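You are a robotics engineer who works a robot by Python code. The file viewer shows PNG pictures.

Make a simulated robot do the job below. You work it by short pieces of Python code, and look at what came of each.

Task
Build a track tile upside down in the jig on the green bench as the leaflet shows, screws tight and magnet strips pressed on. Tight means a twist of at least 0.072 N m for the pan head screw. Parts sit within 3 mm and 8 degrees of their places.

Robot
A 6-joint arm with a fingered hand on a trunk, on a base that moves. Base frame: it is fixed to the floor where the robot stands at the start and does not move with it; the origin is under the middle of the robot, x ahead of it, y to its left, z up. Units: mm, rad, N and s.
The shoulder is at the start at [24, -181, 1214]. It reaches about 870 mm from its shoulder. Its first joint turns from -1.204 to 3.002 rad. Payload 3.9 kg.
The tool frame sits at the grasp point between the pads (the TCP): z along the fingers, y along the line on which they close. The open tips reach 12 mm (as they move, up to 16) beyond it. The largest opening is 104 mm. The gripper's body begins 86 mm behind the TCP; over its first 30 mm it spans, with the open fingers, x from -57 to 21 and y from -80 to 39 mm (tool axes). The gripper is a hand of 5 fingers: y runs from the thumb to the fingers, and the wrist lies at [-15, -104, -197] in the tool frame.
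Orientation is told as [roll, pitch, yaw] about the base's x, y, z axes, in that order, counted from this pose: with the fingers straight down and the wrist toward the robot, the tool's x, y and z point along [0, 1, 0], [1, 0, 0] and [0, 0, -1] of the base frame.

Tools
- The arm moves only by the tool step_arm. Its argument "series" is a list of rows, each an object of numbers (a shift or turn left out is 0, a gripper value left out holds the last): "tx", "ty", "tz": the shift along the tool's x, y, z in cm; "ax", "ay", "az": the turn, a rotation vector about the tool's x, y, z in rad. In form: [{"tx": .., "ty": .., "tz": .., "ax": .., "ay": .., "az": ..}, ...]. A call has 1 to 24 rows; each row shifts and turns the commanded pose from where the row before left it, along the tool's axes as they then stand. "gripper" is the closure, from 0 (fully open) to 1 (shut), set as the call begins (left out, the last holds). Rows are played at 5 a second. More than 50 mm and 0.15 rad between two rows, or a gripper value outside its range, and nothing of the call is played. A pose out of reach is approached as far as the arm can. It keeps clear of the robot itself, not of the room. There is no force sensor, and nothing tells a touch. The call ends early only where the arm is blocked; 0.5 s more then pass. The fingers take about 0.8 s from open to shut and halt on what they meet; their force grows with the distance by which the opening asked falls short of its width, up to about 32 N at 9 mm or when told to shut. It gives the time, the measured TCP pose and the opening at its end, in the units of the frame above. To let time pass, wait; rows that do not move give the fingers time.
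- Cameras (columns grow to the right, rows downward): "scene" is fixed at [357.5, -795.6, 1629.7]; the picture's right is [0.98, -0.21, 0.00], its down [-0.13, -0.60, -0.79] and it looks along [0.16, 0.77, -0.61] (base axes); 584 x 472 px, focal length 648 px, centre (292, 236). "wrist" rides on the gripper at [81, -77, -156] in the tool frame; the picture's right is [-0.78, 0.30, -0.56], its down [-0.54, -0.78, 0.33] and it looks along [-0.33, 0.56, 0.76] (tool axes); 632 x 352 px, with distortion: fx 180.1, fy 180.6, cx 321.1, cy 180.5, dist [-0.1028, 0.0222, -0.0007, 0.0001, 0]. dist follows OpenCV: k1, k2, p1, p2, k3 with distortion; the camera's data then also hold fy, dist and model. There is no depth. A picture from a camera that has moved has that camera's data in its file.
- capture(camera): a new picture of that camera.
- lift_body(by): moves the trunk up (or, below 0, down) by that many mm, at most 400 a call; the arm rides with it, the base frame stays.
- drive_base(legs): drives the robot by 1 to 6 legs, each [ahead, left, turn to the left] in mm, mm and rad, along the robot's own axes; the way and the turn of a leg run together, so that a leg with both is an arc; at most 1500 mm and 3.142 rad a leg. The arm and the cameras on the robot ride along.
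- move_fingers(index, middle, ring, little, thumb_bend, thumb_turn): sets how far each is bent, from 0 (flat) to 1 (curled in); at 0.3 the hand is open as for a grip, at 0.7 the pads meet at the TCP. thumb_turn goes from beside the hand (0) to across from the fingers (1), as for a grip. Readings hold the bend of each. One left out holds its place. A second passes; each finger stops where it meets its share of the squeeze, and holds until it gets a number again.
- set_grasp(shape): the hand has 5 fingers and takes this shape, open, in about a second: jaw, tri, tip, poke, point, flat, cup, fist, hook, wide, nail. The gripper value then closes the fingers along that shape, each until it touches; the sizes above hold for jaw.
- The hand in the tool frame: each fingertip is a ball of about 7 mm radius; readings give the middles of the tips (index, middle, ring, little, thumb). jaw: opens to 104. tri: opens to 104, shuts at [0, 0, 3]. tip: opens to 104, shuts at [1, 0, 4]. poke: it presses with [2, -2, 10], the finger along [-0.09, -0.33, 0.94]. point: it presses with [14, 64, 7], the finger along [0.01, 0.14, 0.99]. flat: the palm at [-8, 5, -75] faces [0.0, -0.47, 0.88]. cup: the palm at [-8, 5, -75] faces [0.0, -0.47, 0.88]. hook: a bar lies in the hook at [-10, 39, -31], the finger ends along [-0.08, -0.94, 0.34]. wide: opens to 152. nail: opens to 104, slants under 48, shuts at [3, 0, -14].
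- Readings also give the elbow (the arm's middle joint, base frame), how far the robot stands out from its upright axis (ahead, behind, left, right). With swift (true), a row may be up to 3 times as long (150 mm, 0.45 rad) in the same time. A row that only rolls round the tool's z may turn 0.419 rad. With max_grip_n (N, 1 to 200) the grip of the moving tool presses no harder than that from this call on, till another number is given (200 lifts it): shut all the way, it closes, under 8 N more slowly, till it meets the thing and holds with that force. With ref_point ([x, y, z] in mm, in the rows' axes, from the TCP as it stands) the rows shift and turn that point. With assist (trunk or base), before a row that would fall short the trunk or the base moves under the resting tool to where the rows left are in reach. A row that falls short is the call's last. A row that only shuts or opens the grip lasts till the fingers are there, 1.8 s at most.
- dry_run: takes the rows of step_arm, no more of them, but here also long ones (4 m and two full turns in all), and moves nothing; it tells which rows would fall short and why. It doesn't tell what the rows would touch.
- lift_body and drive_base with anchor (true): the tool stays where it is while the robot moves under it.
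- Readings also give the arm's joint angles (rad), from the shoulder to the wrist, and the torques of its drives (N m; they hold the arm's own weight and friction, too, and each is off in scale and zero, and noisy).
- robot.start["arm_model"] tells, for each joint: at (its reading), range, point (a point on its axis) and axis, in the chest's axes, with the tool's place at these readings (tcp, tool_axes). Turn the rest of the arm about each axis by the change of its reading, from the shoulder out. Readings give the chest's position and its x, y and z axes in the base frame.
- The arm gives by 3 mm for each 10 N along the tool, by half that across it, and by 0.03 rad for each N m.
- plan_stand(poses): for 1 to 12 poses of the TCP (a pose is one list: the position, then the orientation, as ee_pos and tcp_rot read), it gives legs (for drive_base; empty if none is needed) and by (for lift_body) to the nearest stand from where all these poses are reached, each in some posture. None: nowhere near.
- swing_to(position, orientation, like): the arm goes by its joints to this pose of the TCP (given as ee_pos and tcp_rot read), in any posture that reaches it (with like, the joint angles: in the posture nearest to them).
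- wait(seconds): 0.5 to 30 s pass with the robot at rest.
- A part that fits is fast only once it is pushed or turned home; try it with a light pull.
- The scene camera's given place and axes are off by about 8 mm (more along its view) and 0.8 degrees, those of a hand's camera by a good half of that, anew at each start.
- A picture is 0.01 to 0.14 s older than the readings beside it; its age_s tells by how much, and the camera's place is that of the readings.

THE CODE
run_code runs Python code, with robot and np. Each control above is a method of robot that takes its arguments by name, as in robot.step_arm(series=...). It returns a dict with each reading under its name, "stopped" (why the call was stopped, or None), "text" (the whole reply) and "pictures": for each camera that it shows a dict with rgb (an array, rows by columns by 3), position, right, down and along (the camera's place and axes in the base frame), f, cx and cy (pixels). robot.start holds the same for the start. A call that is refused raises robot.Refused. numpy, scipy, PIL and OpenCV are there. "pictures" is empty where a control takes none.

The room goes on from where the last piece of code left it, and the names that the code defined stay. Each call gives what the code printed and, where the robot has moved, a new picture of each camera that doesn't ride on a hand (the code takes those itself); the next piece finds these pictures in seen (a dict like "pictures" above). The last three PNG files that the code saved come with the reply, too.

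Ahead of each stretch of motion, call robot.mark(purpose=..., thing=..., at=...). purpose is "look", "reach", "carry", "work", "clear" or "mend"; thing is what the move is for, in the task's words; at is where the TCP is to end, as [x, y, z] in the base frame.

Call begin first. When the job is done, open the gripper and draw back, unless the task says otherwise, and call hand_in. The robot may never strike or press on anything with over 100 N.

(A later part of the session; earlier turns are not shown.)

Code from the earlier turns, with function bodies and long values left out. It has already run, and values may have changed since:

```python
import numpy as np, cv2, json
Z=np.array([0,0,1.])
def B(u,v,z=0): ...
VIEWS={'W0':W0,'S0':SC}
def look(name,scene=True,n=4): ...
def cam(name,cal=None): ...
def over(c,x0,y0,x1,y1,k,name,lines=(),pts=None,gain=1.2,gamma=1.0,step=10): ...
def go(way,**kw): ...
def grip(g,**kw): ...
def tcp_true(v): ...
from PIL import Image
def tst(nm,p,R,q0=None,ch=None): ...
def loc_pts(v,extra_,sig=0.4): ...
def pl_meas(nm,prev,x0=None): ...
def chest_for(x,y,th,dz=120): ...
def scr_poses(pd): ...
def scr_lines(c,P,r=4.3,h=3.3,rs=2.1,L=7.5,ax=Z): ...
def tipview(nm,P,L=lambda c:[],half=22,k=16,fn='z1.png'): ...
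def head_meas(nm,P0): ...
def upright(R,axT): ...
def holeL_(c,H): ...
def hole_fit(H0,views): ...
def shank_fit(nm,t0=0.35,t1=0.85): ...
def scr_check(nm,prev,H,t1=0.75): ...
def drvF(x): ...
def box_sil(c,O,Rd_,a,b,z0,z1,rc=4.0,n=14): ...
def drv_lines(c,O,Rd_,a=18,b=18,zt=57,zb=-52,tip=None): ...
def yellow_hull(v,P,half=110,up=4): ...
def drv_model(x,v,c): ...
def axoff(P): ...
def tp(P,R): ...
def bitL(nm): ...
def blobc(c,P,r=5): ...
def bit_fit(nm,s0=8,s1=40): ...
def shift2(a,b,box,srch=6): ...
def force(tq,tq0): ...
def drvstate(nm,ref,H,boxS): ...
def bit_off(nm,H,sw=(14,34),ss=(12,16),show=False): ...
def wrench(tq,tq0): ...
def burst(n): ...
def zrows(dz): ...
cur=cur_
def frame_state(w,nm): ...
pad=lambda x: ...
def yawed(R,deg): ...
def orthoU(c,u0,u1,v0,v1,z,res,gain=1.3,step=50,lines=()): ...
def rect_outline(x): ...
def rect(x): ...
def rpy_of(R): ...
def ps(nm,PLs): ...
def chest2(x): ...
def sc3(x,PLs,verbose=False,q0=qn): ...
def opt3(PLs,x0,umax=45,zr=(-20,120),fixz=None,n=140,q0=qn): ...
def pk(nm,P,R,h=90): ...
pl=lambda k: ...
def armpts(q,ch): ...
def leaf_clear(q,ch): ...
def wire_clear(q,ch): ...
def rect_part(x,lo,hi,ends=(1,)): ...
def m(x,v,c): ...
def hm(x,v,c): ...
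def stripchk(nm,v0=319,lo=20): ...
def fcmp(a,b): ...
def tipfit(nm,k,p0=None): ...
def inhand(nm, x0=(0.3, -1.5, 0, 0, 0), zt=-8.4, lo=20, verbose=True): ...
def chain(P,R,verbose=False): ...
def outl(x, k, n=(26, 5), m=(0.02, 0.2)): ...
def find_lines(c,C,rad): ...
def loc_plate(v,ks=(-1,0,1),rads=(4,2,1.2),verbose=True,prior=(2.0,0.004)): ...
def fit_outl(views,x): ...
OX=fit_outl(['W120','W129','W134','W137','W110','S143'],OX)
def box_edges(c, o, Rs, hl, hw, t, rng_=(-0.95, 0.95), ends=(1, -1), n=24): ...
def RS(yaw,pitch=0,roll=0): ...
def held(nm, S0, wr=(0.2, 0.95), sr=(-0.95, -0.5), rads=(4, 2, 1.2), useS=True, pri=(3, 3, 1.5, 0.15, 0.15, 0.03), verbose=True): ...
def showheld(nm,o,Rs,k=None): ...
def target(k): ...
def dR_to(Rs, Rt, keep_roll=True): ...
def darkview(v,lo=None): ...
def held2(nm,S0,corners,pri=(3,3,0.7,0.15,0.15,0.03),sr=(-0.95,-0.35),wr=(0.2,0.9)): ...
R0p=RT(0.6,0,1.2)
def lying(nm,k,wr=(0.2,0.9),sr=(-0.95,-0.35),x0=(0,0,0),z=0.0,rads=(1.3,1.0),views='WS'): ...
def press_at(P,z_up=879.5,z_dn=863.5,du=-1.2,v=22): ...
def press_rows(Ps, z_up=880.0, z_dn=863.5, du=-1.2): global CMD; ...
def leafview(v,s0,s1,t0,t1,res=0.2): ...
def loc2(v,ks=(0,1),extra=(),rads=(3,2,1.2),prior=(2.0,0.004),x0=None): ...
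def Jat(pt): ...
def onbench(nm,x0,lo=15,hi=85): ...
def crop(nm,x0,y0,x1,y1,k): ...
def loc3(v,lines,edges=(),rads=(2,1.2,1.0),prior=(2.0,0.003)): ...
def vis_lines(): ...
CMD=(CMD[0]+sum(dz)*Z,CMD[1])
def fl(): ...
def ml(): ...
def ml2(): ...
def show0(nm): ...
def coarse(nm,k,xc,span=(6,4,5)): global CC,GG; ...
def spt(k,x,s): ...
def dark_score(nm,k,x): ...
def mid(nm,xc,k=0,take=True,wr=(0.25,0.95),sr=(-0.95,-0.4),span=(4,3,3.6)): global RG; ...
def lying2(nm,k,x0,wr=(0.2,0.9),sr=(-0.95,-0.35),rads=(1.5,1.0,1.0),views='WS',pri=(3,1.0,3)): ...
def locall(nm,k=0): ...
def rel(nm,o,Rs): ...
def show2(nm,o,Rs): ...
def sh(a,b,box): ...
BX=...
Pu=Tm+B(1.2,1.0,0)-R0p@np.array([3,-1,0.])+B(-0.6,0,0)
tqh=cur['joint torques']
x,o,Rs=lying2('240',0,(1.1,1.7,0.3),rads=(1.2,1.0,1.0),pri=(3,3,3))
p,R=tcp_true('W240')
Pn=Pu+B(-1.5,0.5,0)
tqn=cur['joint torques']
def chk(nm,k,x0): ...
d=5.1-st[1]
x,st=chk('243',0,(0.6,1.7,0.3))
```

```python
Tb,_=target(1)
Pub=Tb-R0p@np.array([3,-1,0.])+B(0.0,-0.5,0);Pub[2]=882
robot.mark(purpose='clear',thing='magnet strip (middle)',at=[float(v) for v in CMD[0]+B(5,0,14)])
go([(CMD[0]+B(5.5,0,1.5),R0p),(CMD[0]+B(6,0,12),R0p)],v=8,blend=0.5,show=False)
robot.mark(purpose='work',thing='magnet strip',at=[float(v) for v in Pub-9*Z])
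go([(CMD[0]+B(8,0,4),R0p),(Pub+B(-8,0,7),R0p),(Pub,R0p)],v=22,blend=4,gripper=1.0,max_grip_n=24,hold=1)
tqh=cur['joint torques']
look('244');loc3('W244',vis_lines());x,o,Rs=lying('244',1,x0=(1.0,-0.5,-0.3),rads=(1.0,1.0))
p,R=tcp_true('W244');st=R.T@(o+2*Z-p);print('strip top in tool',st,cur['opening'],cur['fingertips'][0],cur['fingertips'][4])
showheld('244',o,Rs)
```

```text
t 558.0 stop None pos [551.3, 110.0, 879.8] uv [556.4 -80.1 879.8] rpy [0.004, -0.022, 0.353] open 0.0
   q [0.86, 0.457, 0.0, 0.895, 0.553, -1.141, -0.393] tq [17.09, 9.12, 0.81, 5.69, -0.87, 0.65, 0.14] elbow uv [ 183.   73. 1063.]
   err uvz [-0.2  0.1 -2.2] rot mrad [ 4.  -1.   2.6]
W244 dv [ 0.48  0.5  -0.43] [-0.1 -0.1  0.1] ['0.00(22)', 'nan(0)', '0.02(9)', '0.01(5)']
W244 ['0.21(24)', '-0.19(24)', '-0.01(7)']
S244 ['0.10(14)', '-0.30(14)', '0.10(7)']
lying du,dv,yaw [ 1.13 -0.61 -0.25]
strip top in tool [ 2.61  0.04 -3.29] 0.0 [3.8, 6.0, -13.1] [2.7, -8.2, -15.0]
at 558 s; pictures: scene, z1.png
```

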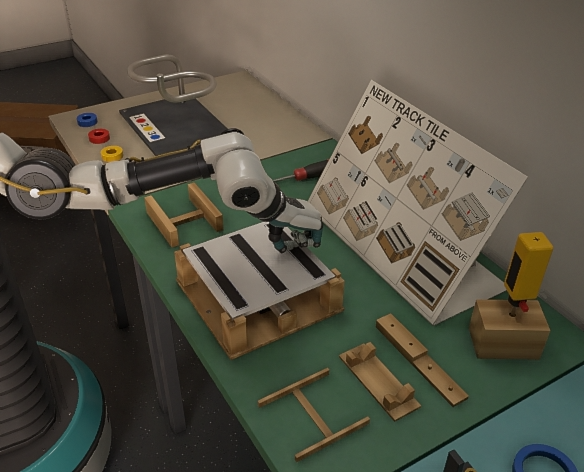

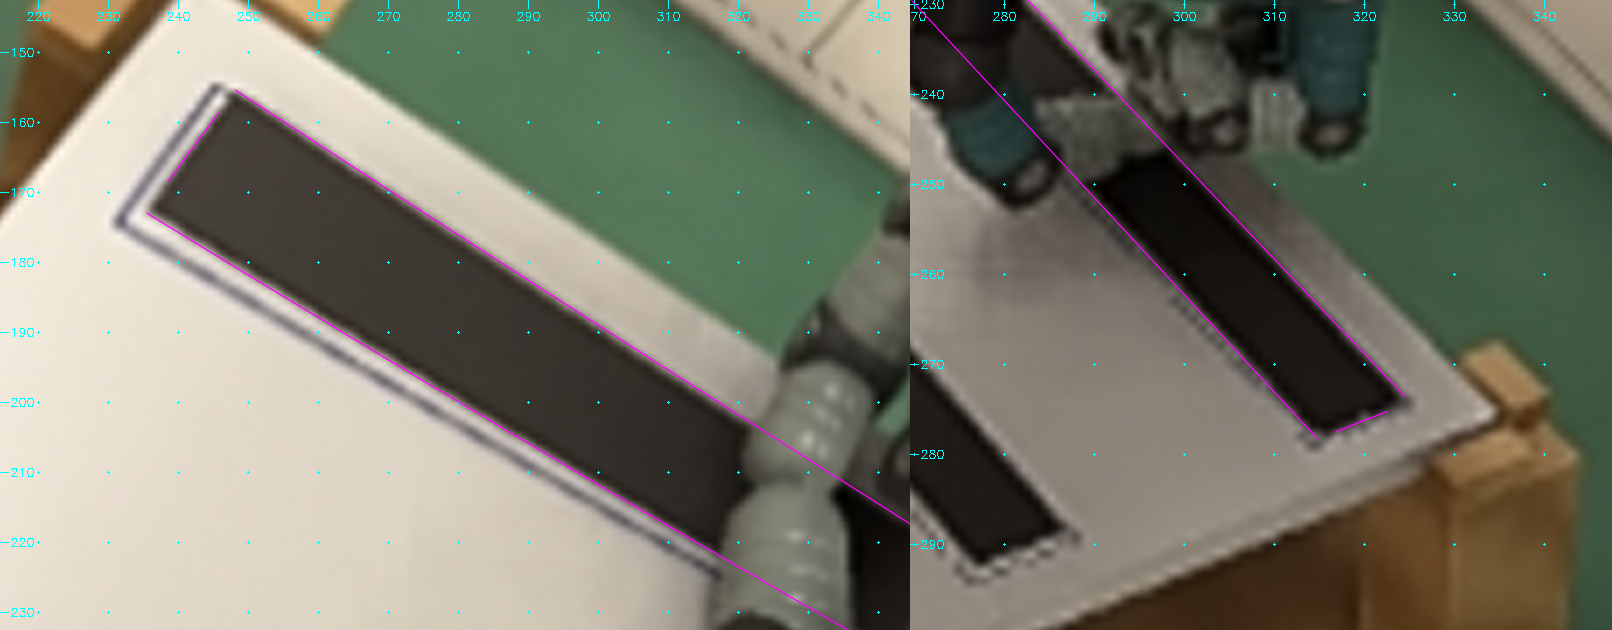

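```python
go([(Pub+B(0.5,0,-7),R0p),(Pub+B(-5.5,-1,-37),R0p)],v=5,blend=1,hold=6)
print(cur['fingertips'][0],cur['fingertips'][4],force(cur['joint torques'],tqh)[0])
look('245');loc3('W245',vis_lines());x,o,Rs=lying('245',1,x0=(1.0,-0.5,-0.3),rads=(1.0,1.0))
Tf_,_=target(-1)
Puf=Tf_-R0p@np.array([3,-1,0.])+B(0.0,0,0);Puf[2]=881.5
go([(Pub+B(0.5,0,-7),R0p),(Pub+B(0,0,3),R0p)],v=12,blend=1,show=False)
robot.mark(purpose='work',thing='magnet strip',at=[float(v) for v in Puf-9*Z])
go([(Pub+B(-12,0,10),R0p),(Puf+B(12,0,10),R0p),(Puf,R0p)],v=35,blend=6,hold=1)
tqh=cur['joint torques']
look('246');loc3('W246',fl());x,o,Rs=lying('246',-1,x0=(1.1,0.3,0.1),rads=(1.2,1.0))
p,R=tcp_true('W246');st=R.T@(o+2*Z-p);print('strip top in tool',st,cur['opening'],cur['fingertips'][0],cur['fingertips'][4])
showheld('246',o,Rs)
```

```text
t 561.4 stop None pos [554.0, 110.1, 873.4] uv [559.  -81.  873.4] rpy [0.003, -0.063, 0.352] open 0.0
   q [0.869, 0.457, 0.0, 0.833, 0.585, -1.061, -0.433] tq [-5.82, 1.14, 0.92, -7.89, -1.41, -3.28, -0.3] elbow uv [ 183.   79. 1065.]
   err uvz [ 7.8  0.3 28.4] rot mrad [  3.5 -42.    1.7]
[4.6, 2.9, -16.0] [2.0, -5.8, -17.1] [ 0.9  -1.84 35.63]
W245 dv [-0.5   0.14 -0.51] [-0.1 -0.1 -0.8] ['-0.00(22)', 'nan(0)', '0.01(9)', '0.02(5)']
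W245 ['0.25(24)', '-0.20(24)', '-0.01(7)']
S245 ['0.11(14)', '-0.29(14)', '-0.10(7)']
lying du,dv,yaw [ 1.09 -0.54 -0.27]
t 565.4 stop None pos [411.7, 59.4, 879.7] uv [407.9 -81.3 879.7] rpy [0.0, -0.025, 0.352] open 0.0
   q [0.166, 0.864, 0.0, 1.693, 0.862, -1.112, 0.021] tq [10.05, 17.63, 0.88, 3.68, -1.31, 0.58, 0.12] elbow uv [  -5.  -17. 1030.]
   err uvz [ 2.5  0.1 -1.8] rot mrad [ 0.  -4.1  1.5]
W246 dv [-0.47 -0.01 -0.2 ] [-0.  -0.   0.1] ['0.01(10)', 'nan(0)']
W246 ['0.20(24)', '-0.10(24)', '-0.41(1)']
S246 ['-0.05(14)', '-0.10(14)', '0.14(7)']
lying du,dv,yaw [1.06 1.01 0.22]
strip top in tool [ 4.44 -1.9  -3.79] 0.0 [4.5, 3.2, -14.4] [1.6, -4.8, -16.1]
at 565 s; pictures: scene, z1.png
```

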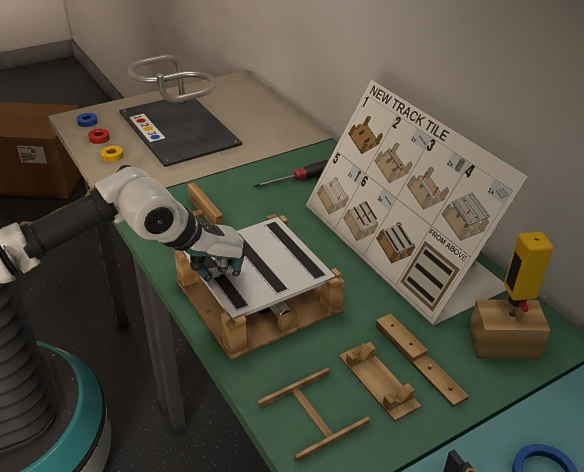

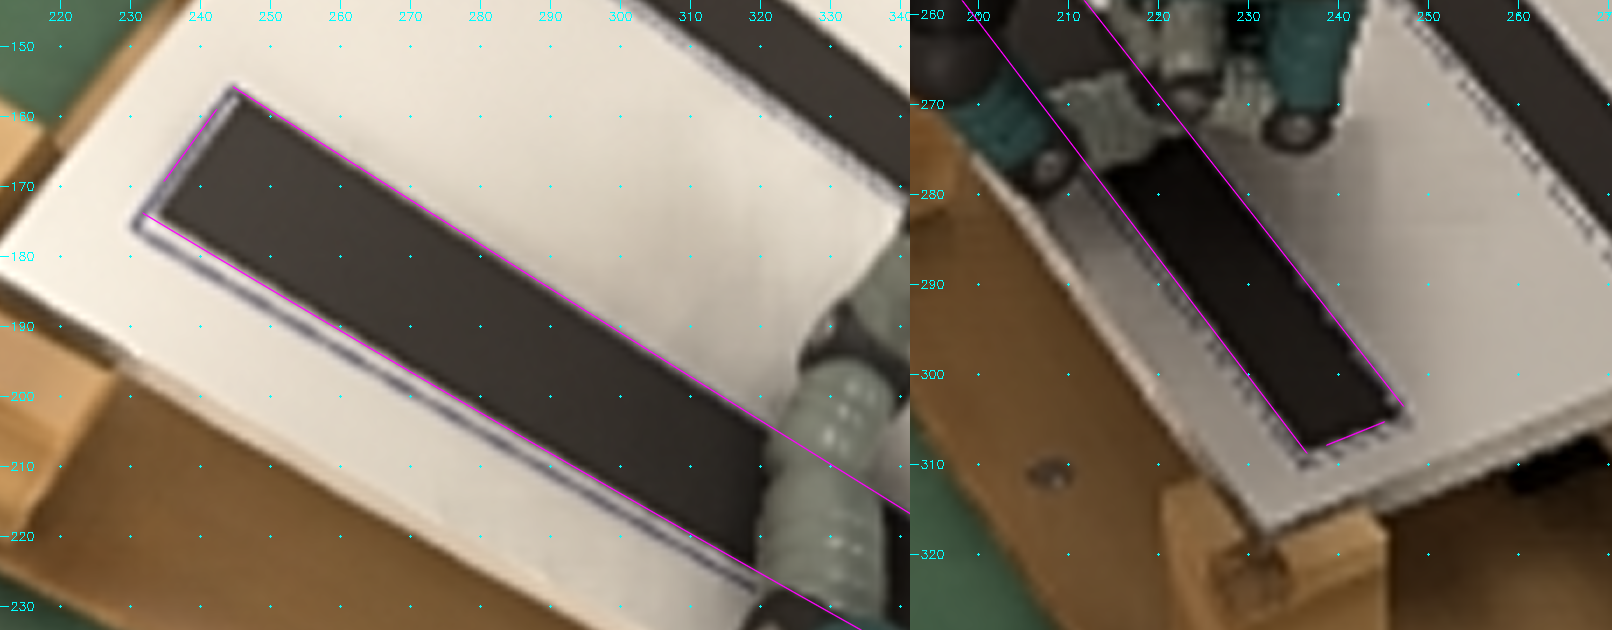

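```python
go([(Puf+B(-1,0.5,-7),R0p),(Puf+B(-5,-0.5,-26.5),R0p)],v=5,blend=1,hold=6)
print(cur['fingertips'][0],cur['fingertips'][4],force(cur['joint torques'],tqh)[0])
look('247');loc3('W247',fl());x,o,Rs=lying('247',-1,x0=(1.1,0.0,0.1),rads=(1.0,1.0))
print({k:sh('S246','S247',v).tolist() for k,v in BX.items()})
Pe=B(350,40,1010)
q=tst('end',Pe,R0p)
```

```text
t 568.3 stop None pos [410.9, 58.9, 873.1] uv [407.  -81.5 873.1] rpy [-0.004, -0.053, 0.355] open 0.0
   q [0.141, 0.864, 0.0, 1.677, 0.869, -1.051, 0.003] tq [-6.2, 5.85, 0.9, -4.57, 0.6, -3.55, -0.19] elbow uv [ -12.  -18. 1029.]
   err uvz [ 6.6  0.4 18.1] rot mrad [ -3.6 -32.1   4.4]
[4.9, 2.7, -15.0] [1.3, -5.8, -18.2] [-0.69 -3.88 34.89]
W247 dv [0.56 0.01 0.28] [-0.1 -0.   0.1] ['-0.00(10)', 'nan(0)']
W247 ['0.34(24)', '-0.26(24)', '-0.06(6)']
S247 ['0.00(14)', '-0.10(14)', '0.06(7)']
lying du,dv,yaw [1.   0.98 0.21]
{'front_end': [-0.16, 0.11], 'mid_end': [-0.24, -0.01], 'back_end': [-0.17, -0.2], 'plate_corner': [-0.04, 0.02], 'post': [0.02, -0.06], 'jig': [0.02, -0.03]}
end [ 350.   40. 1010.] q [ 0.07  1.13  2.29  0.94 -1.33  0.56] e15.6 sv18 elbow [ -33.  -60. 1100.] wrist [ 242.   24. 1205.] cam [ 269.  120. 1164.]
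at 568 s; pictures: scene
```

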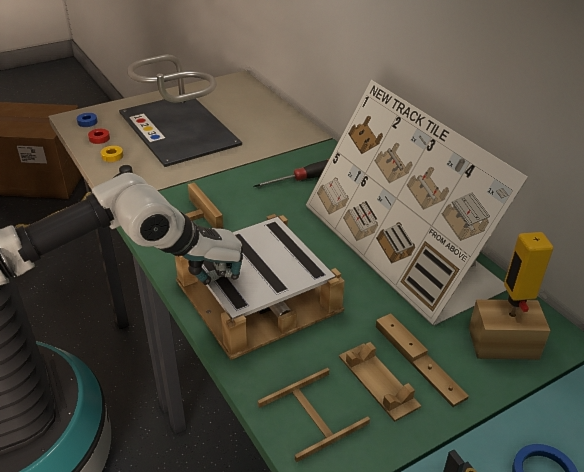

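```python
Pe=B(415,10,1010)
way=[(Puf+B(-1,0.5,-7),R0p),(Puf+B(0,0,25),R0p),(Pe,R0p)]
go(way,v=30,blend=4,dry=True)
```

```text
[403. -81. 867.] [ 0.16  0.85  1.64  0.87 -1.08 -0.02] e0.0 sv70 elbow [  -7.  -11. 1028.]
[405. -81. 893.] [ 0.18  0.89  1.68  0.9  -1.12  0.02] e0.0 sv64 elbow [  -5.  -20. 1040.]
[406. -74. 915.] [ 0.19  0.92  1.73  0.91 -1.16  0.06] e0.0 sv59 elbow [  -4.  -25. 1047.]
[408. -57. 934.] [ 0.21  0.91  1.8   0.89 -1.22  0.12] e0.0 sv57 elbow [  -1.  -25. 1048.]
[410. -40. 953.] [ 0.23  0.9   1.86  0.87 -1.29  0.17] e0.0 sv54 elbow [   5.  -23. 1047.]
[411. -24. 972.] [ 0.27  0.88  1.91  0.84 -1.36  0.2 ] e0.0 sv53 elbow [  14.  -19. 1044.]
[413.  -7. 991.] [ 0.32  0.84  1.96  0.82 -1.45  0.23] e0.0 sv52 elbow [  27.  -11. 1039.]
[ 414.    5. 1004.] [ 0.36  0.81  1.99  0.8  -1.52  0.24] e0.0 sv51 elbow [  38.   -5. 1035.]
[ 415.   10. 1010.] [ 0.38  0.79  2.    0.79 -1.55  0.24] e0.0 sv51 elbow [  43.   -1. 1033.]
9 every row is in reach
fingertips at the last pose, as now bent (base frame): [[389.0, 153.0, 1024.0], [388.0, 140.0, 1068.0], [391.0, 123.0, 1075.0], [394.0, 111.0, 1079.0], [382.0, 148.0, 1026.0]]
at 568 s; pictures: scene
```

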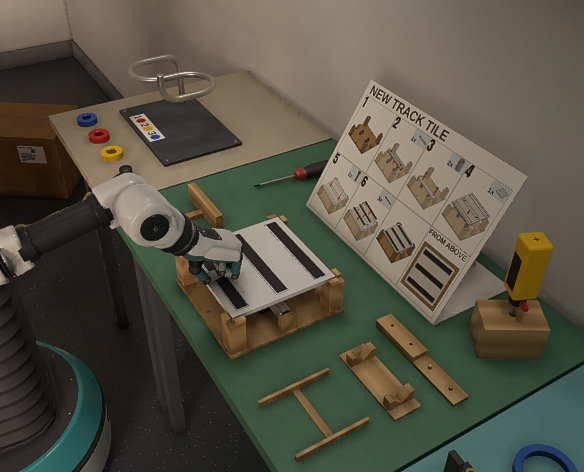

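```python
robot.mark(purpose='clear',thing='track tile',at=[float(v) for v in Pe])
go([(Puf+B(-1,0.5,-7),R0p),(Puf+B(0,0,26),R0p)],v=12,blend=1,show=False)
go([(Pe,R0p)],v=30,gripper=0.0,hold=1)
look('248',n=6)
Image.fromarray(VIEWS['S248']['rgb'].astype(np.uint8)).resize((1168,944),Image.BICUBIC).save('z1.png')
Image.fromarray(VIEWS['W248']['rgb'].astype(np.uint8)).resize((1264,704),Image.BICUBIC).save('z2.png')
c=cam('S248');over(c,165,205,355,365,6,'z3.png',[],gain=1.15,step=20)
for k,x0 in((-1,(1.1,0.3,0.1)),(0,(1.1,1.6,0.3)),(1,(1.1,-0.5,-0.3))):
    lying2('248',k,x0,sr=(-0.95,0.95),views='S',rads=(1.2,1.0),pri=(3,3,3))
```

```text
t 572.0 stop None pos [388.1, 147.6, 1009.4] uv [ 415.1    9.7 1009.4] rpy [0.0, -0.023, 0.352] open 90.9
   q [0.367, 0.789, 0.0, 2.033, 0.773, -1.559, 0.26] tq [10.29, 13.97, 0.9, 3.36, -1.13, 0.6, 0.16] elbow uv [  41.   -3. 1029.]
   err uvz [ 0.1 -0.3 -0.6] rot mrad [ 0.  -2.1  1.5]
S248 ['0.14(14)', '-0.10(14)', '0.01(7)']
lying du,dv,yaw [ 1.65  0.84 -0.16] ends +v,-v: 1.9 1.4
S248 ['0.17(14)', '-0.18(14)', '-0.01(7)']
lying du,dv,yaw [1.26 1.53 0.16] ends +v,-v: 1.0 1.5
S248 ['0.28(14)', '-0.22(14)', '0.03(7)']
lying du,dv,yaw [ 1.36 -1.12 -0.34] ends +v,-v: 1.9 0.8
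at 573 s; pictures: scene, z1.png, z2.png, z3.png
```

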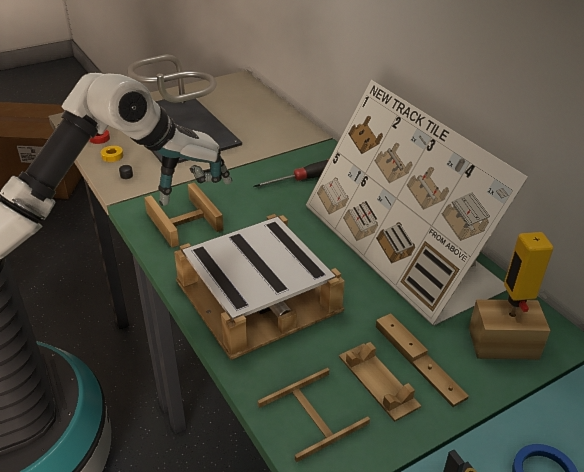

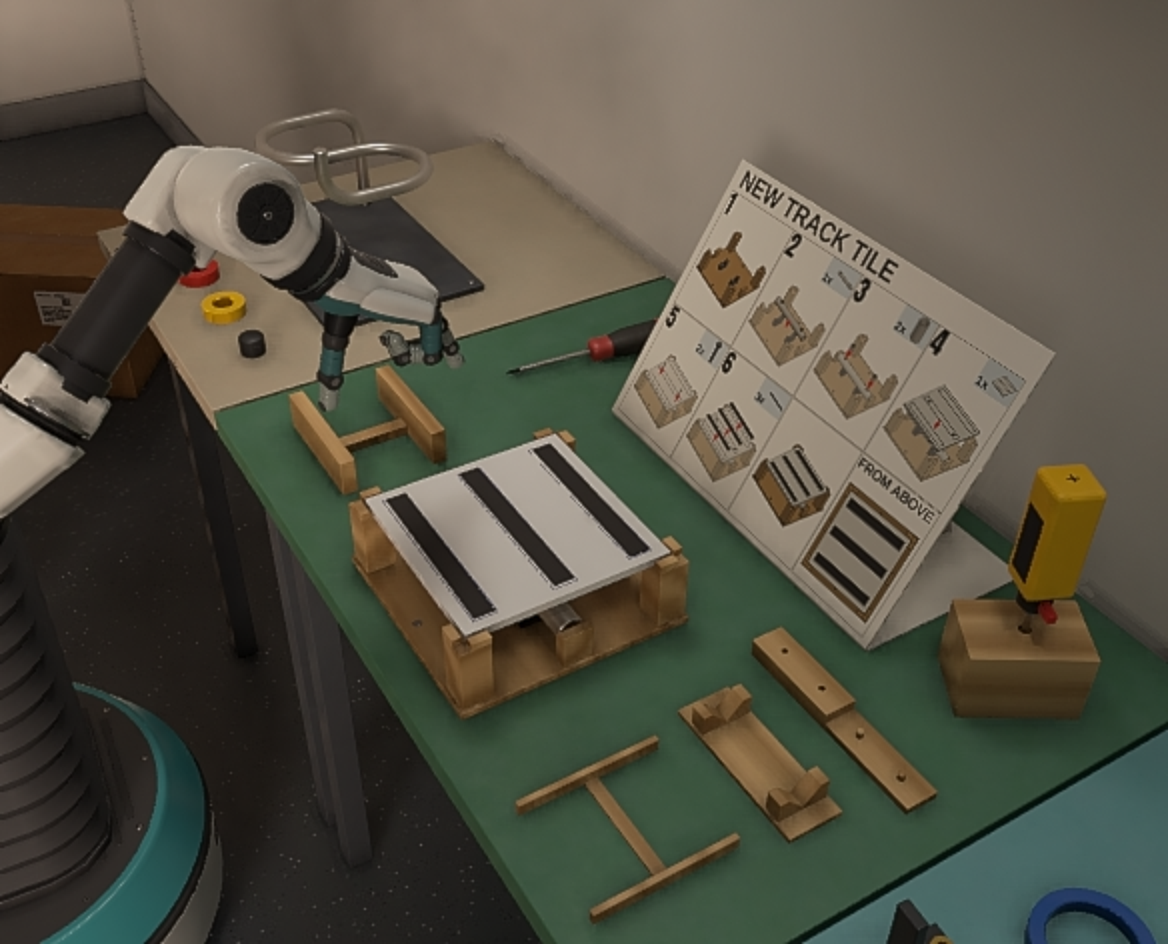

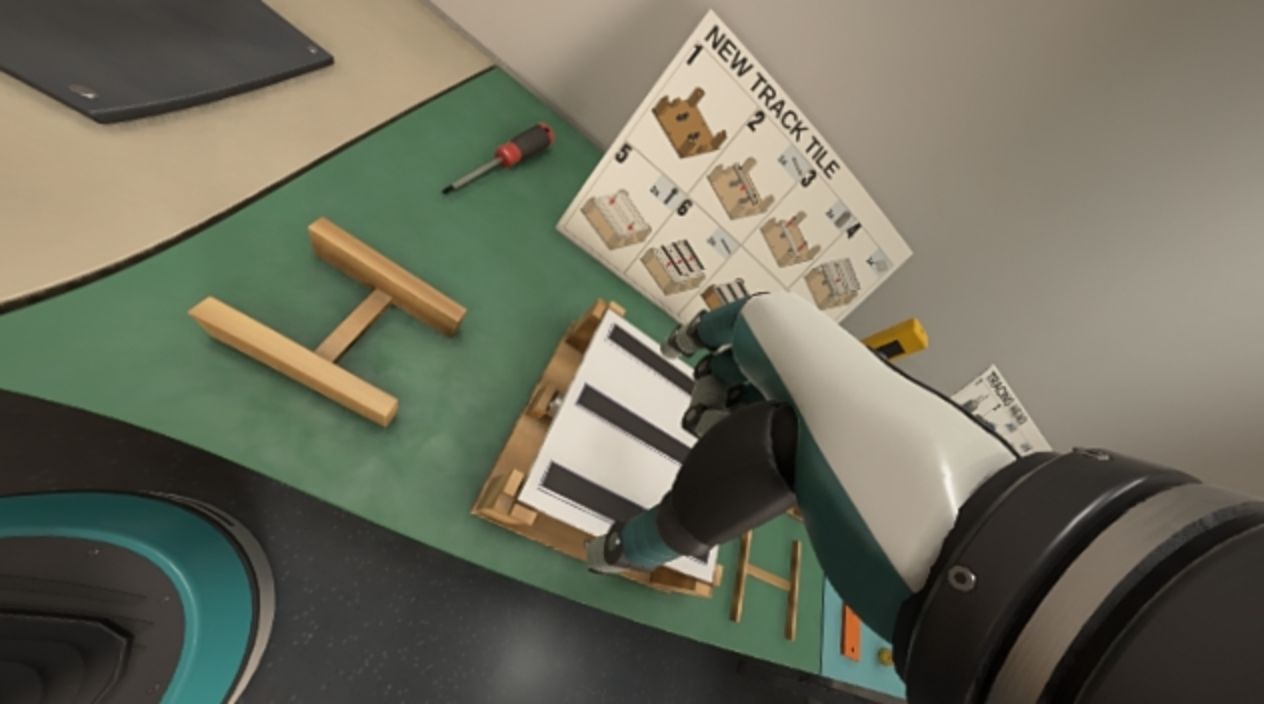

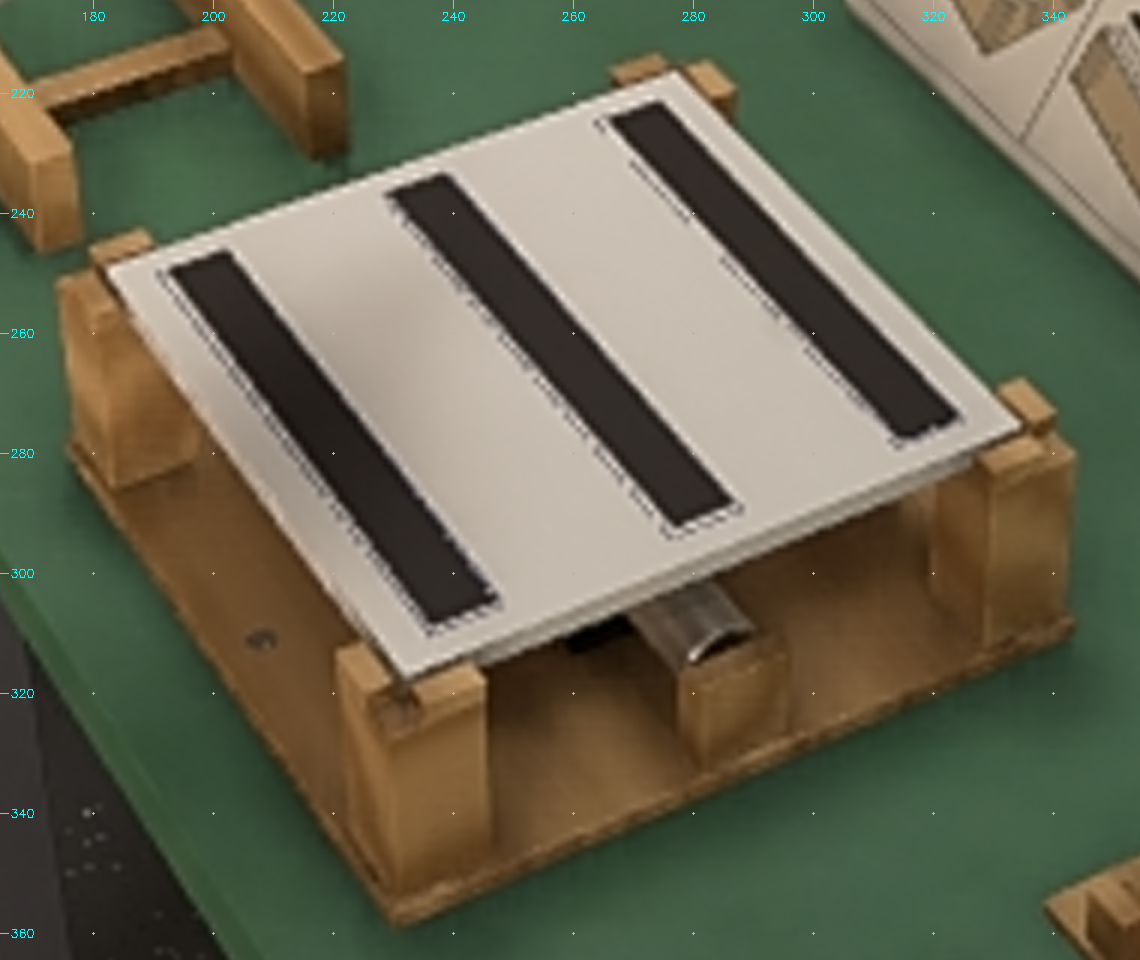

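```python
a=VIEWS['S0']['rgb'].astype(np.float32);b=VIEWS['S248']['rgb'].astype(np.float32)
b2=b*np.median(a.reshape(-1,3),0)/np.median(b.reshape(-1,3),0)
d=np.abs(cv2.GaussianBlur(a-b2,(0,0),0.8)).mean(2)
im=np.concatenate([a,np.repeat(np.clip(d*5,0,255)[...,None],3,2)],1).astype(np.uint8)
Image.fromarray(im).resize((1752,708),Image.BICUBIC).save('z1.png')
```

```text
at 573 s; pictures: z1.png
```

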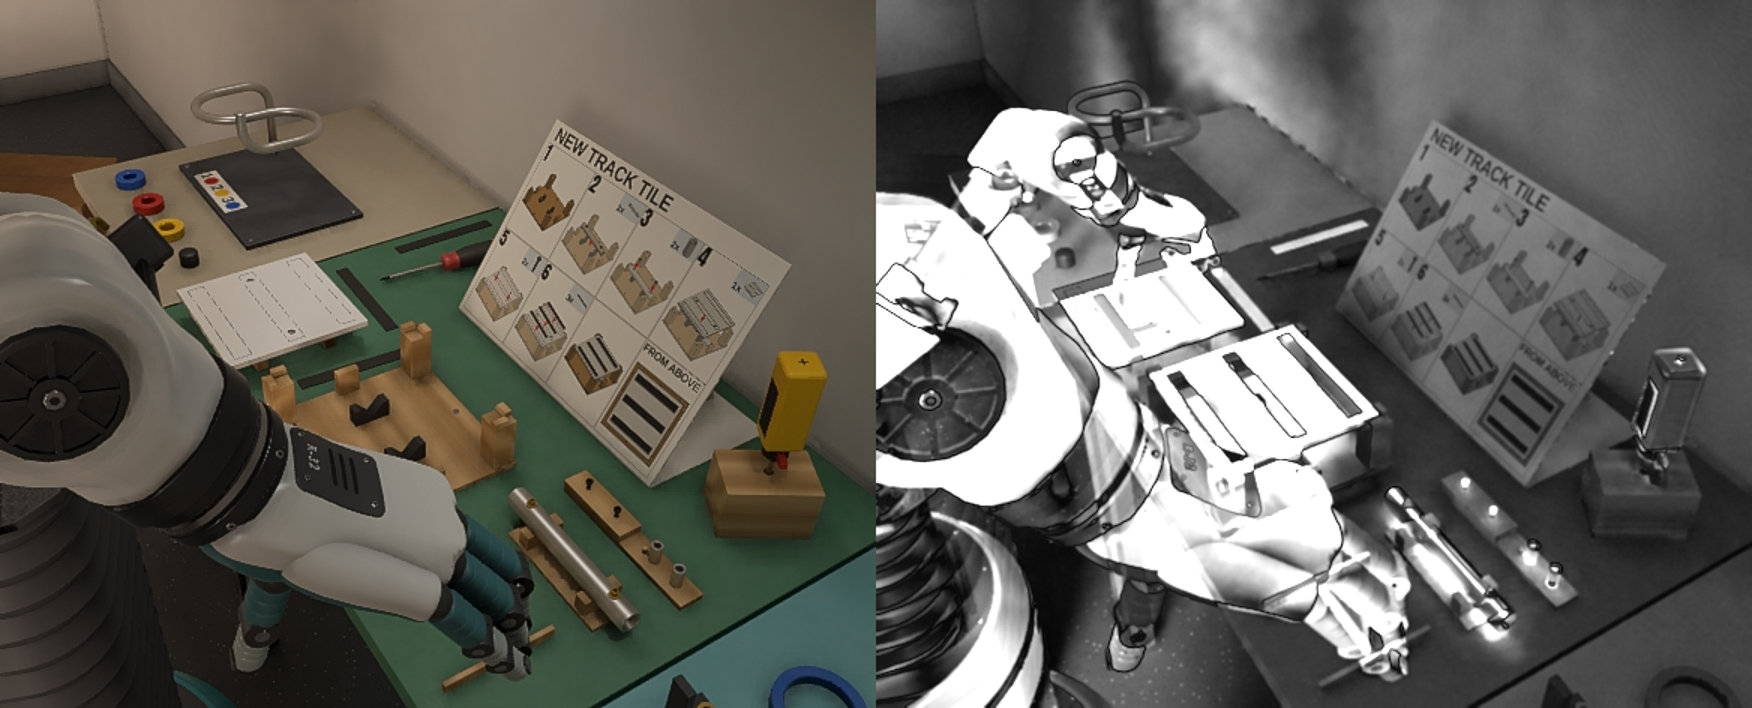

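Request:
hand_in()

```text
Handed in.
```

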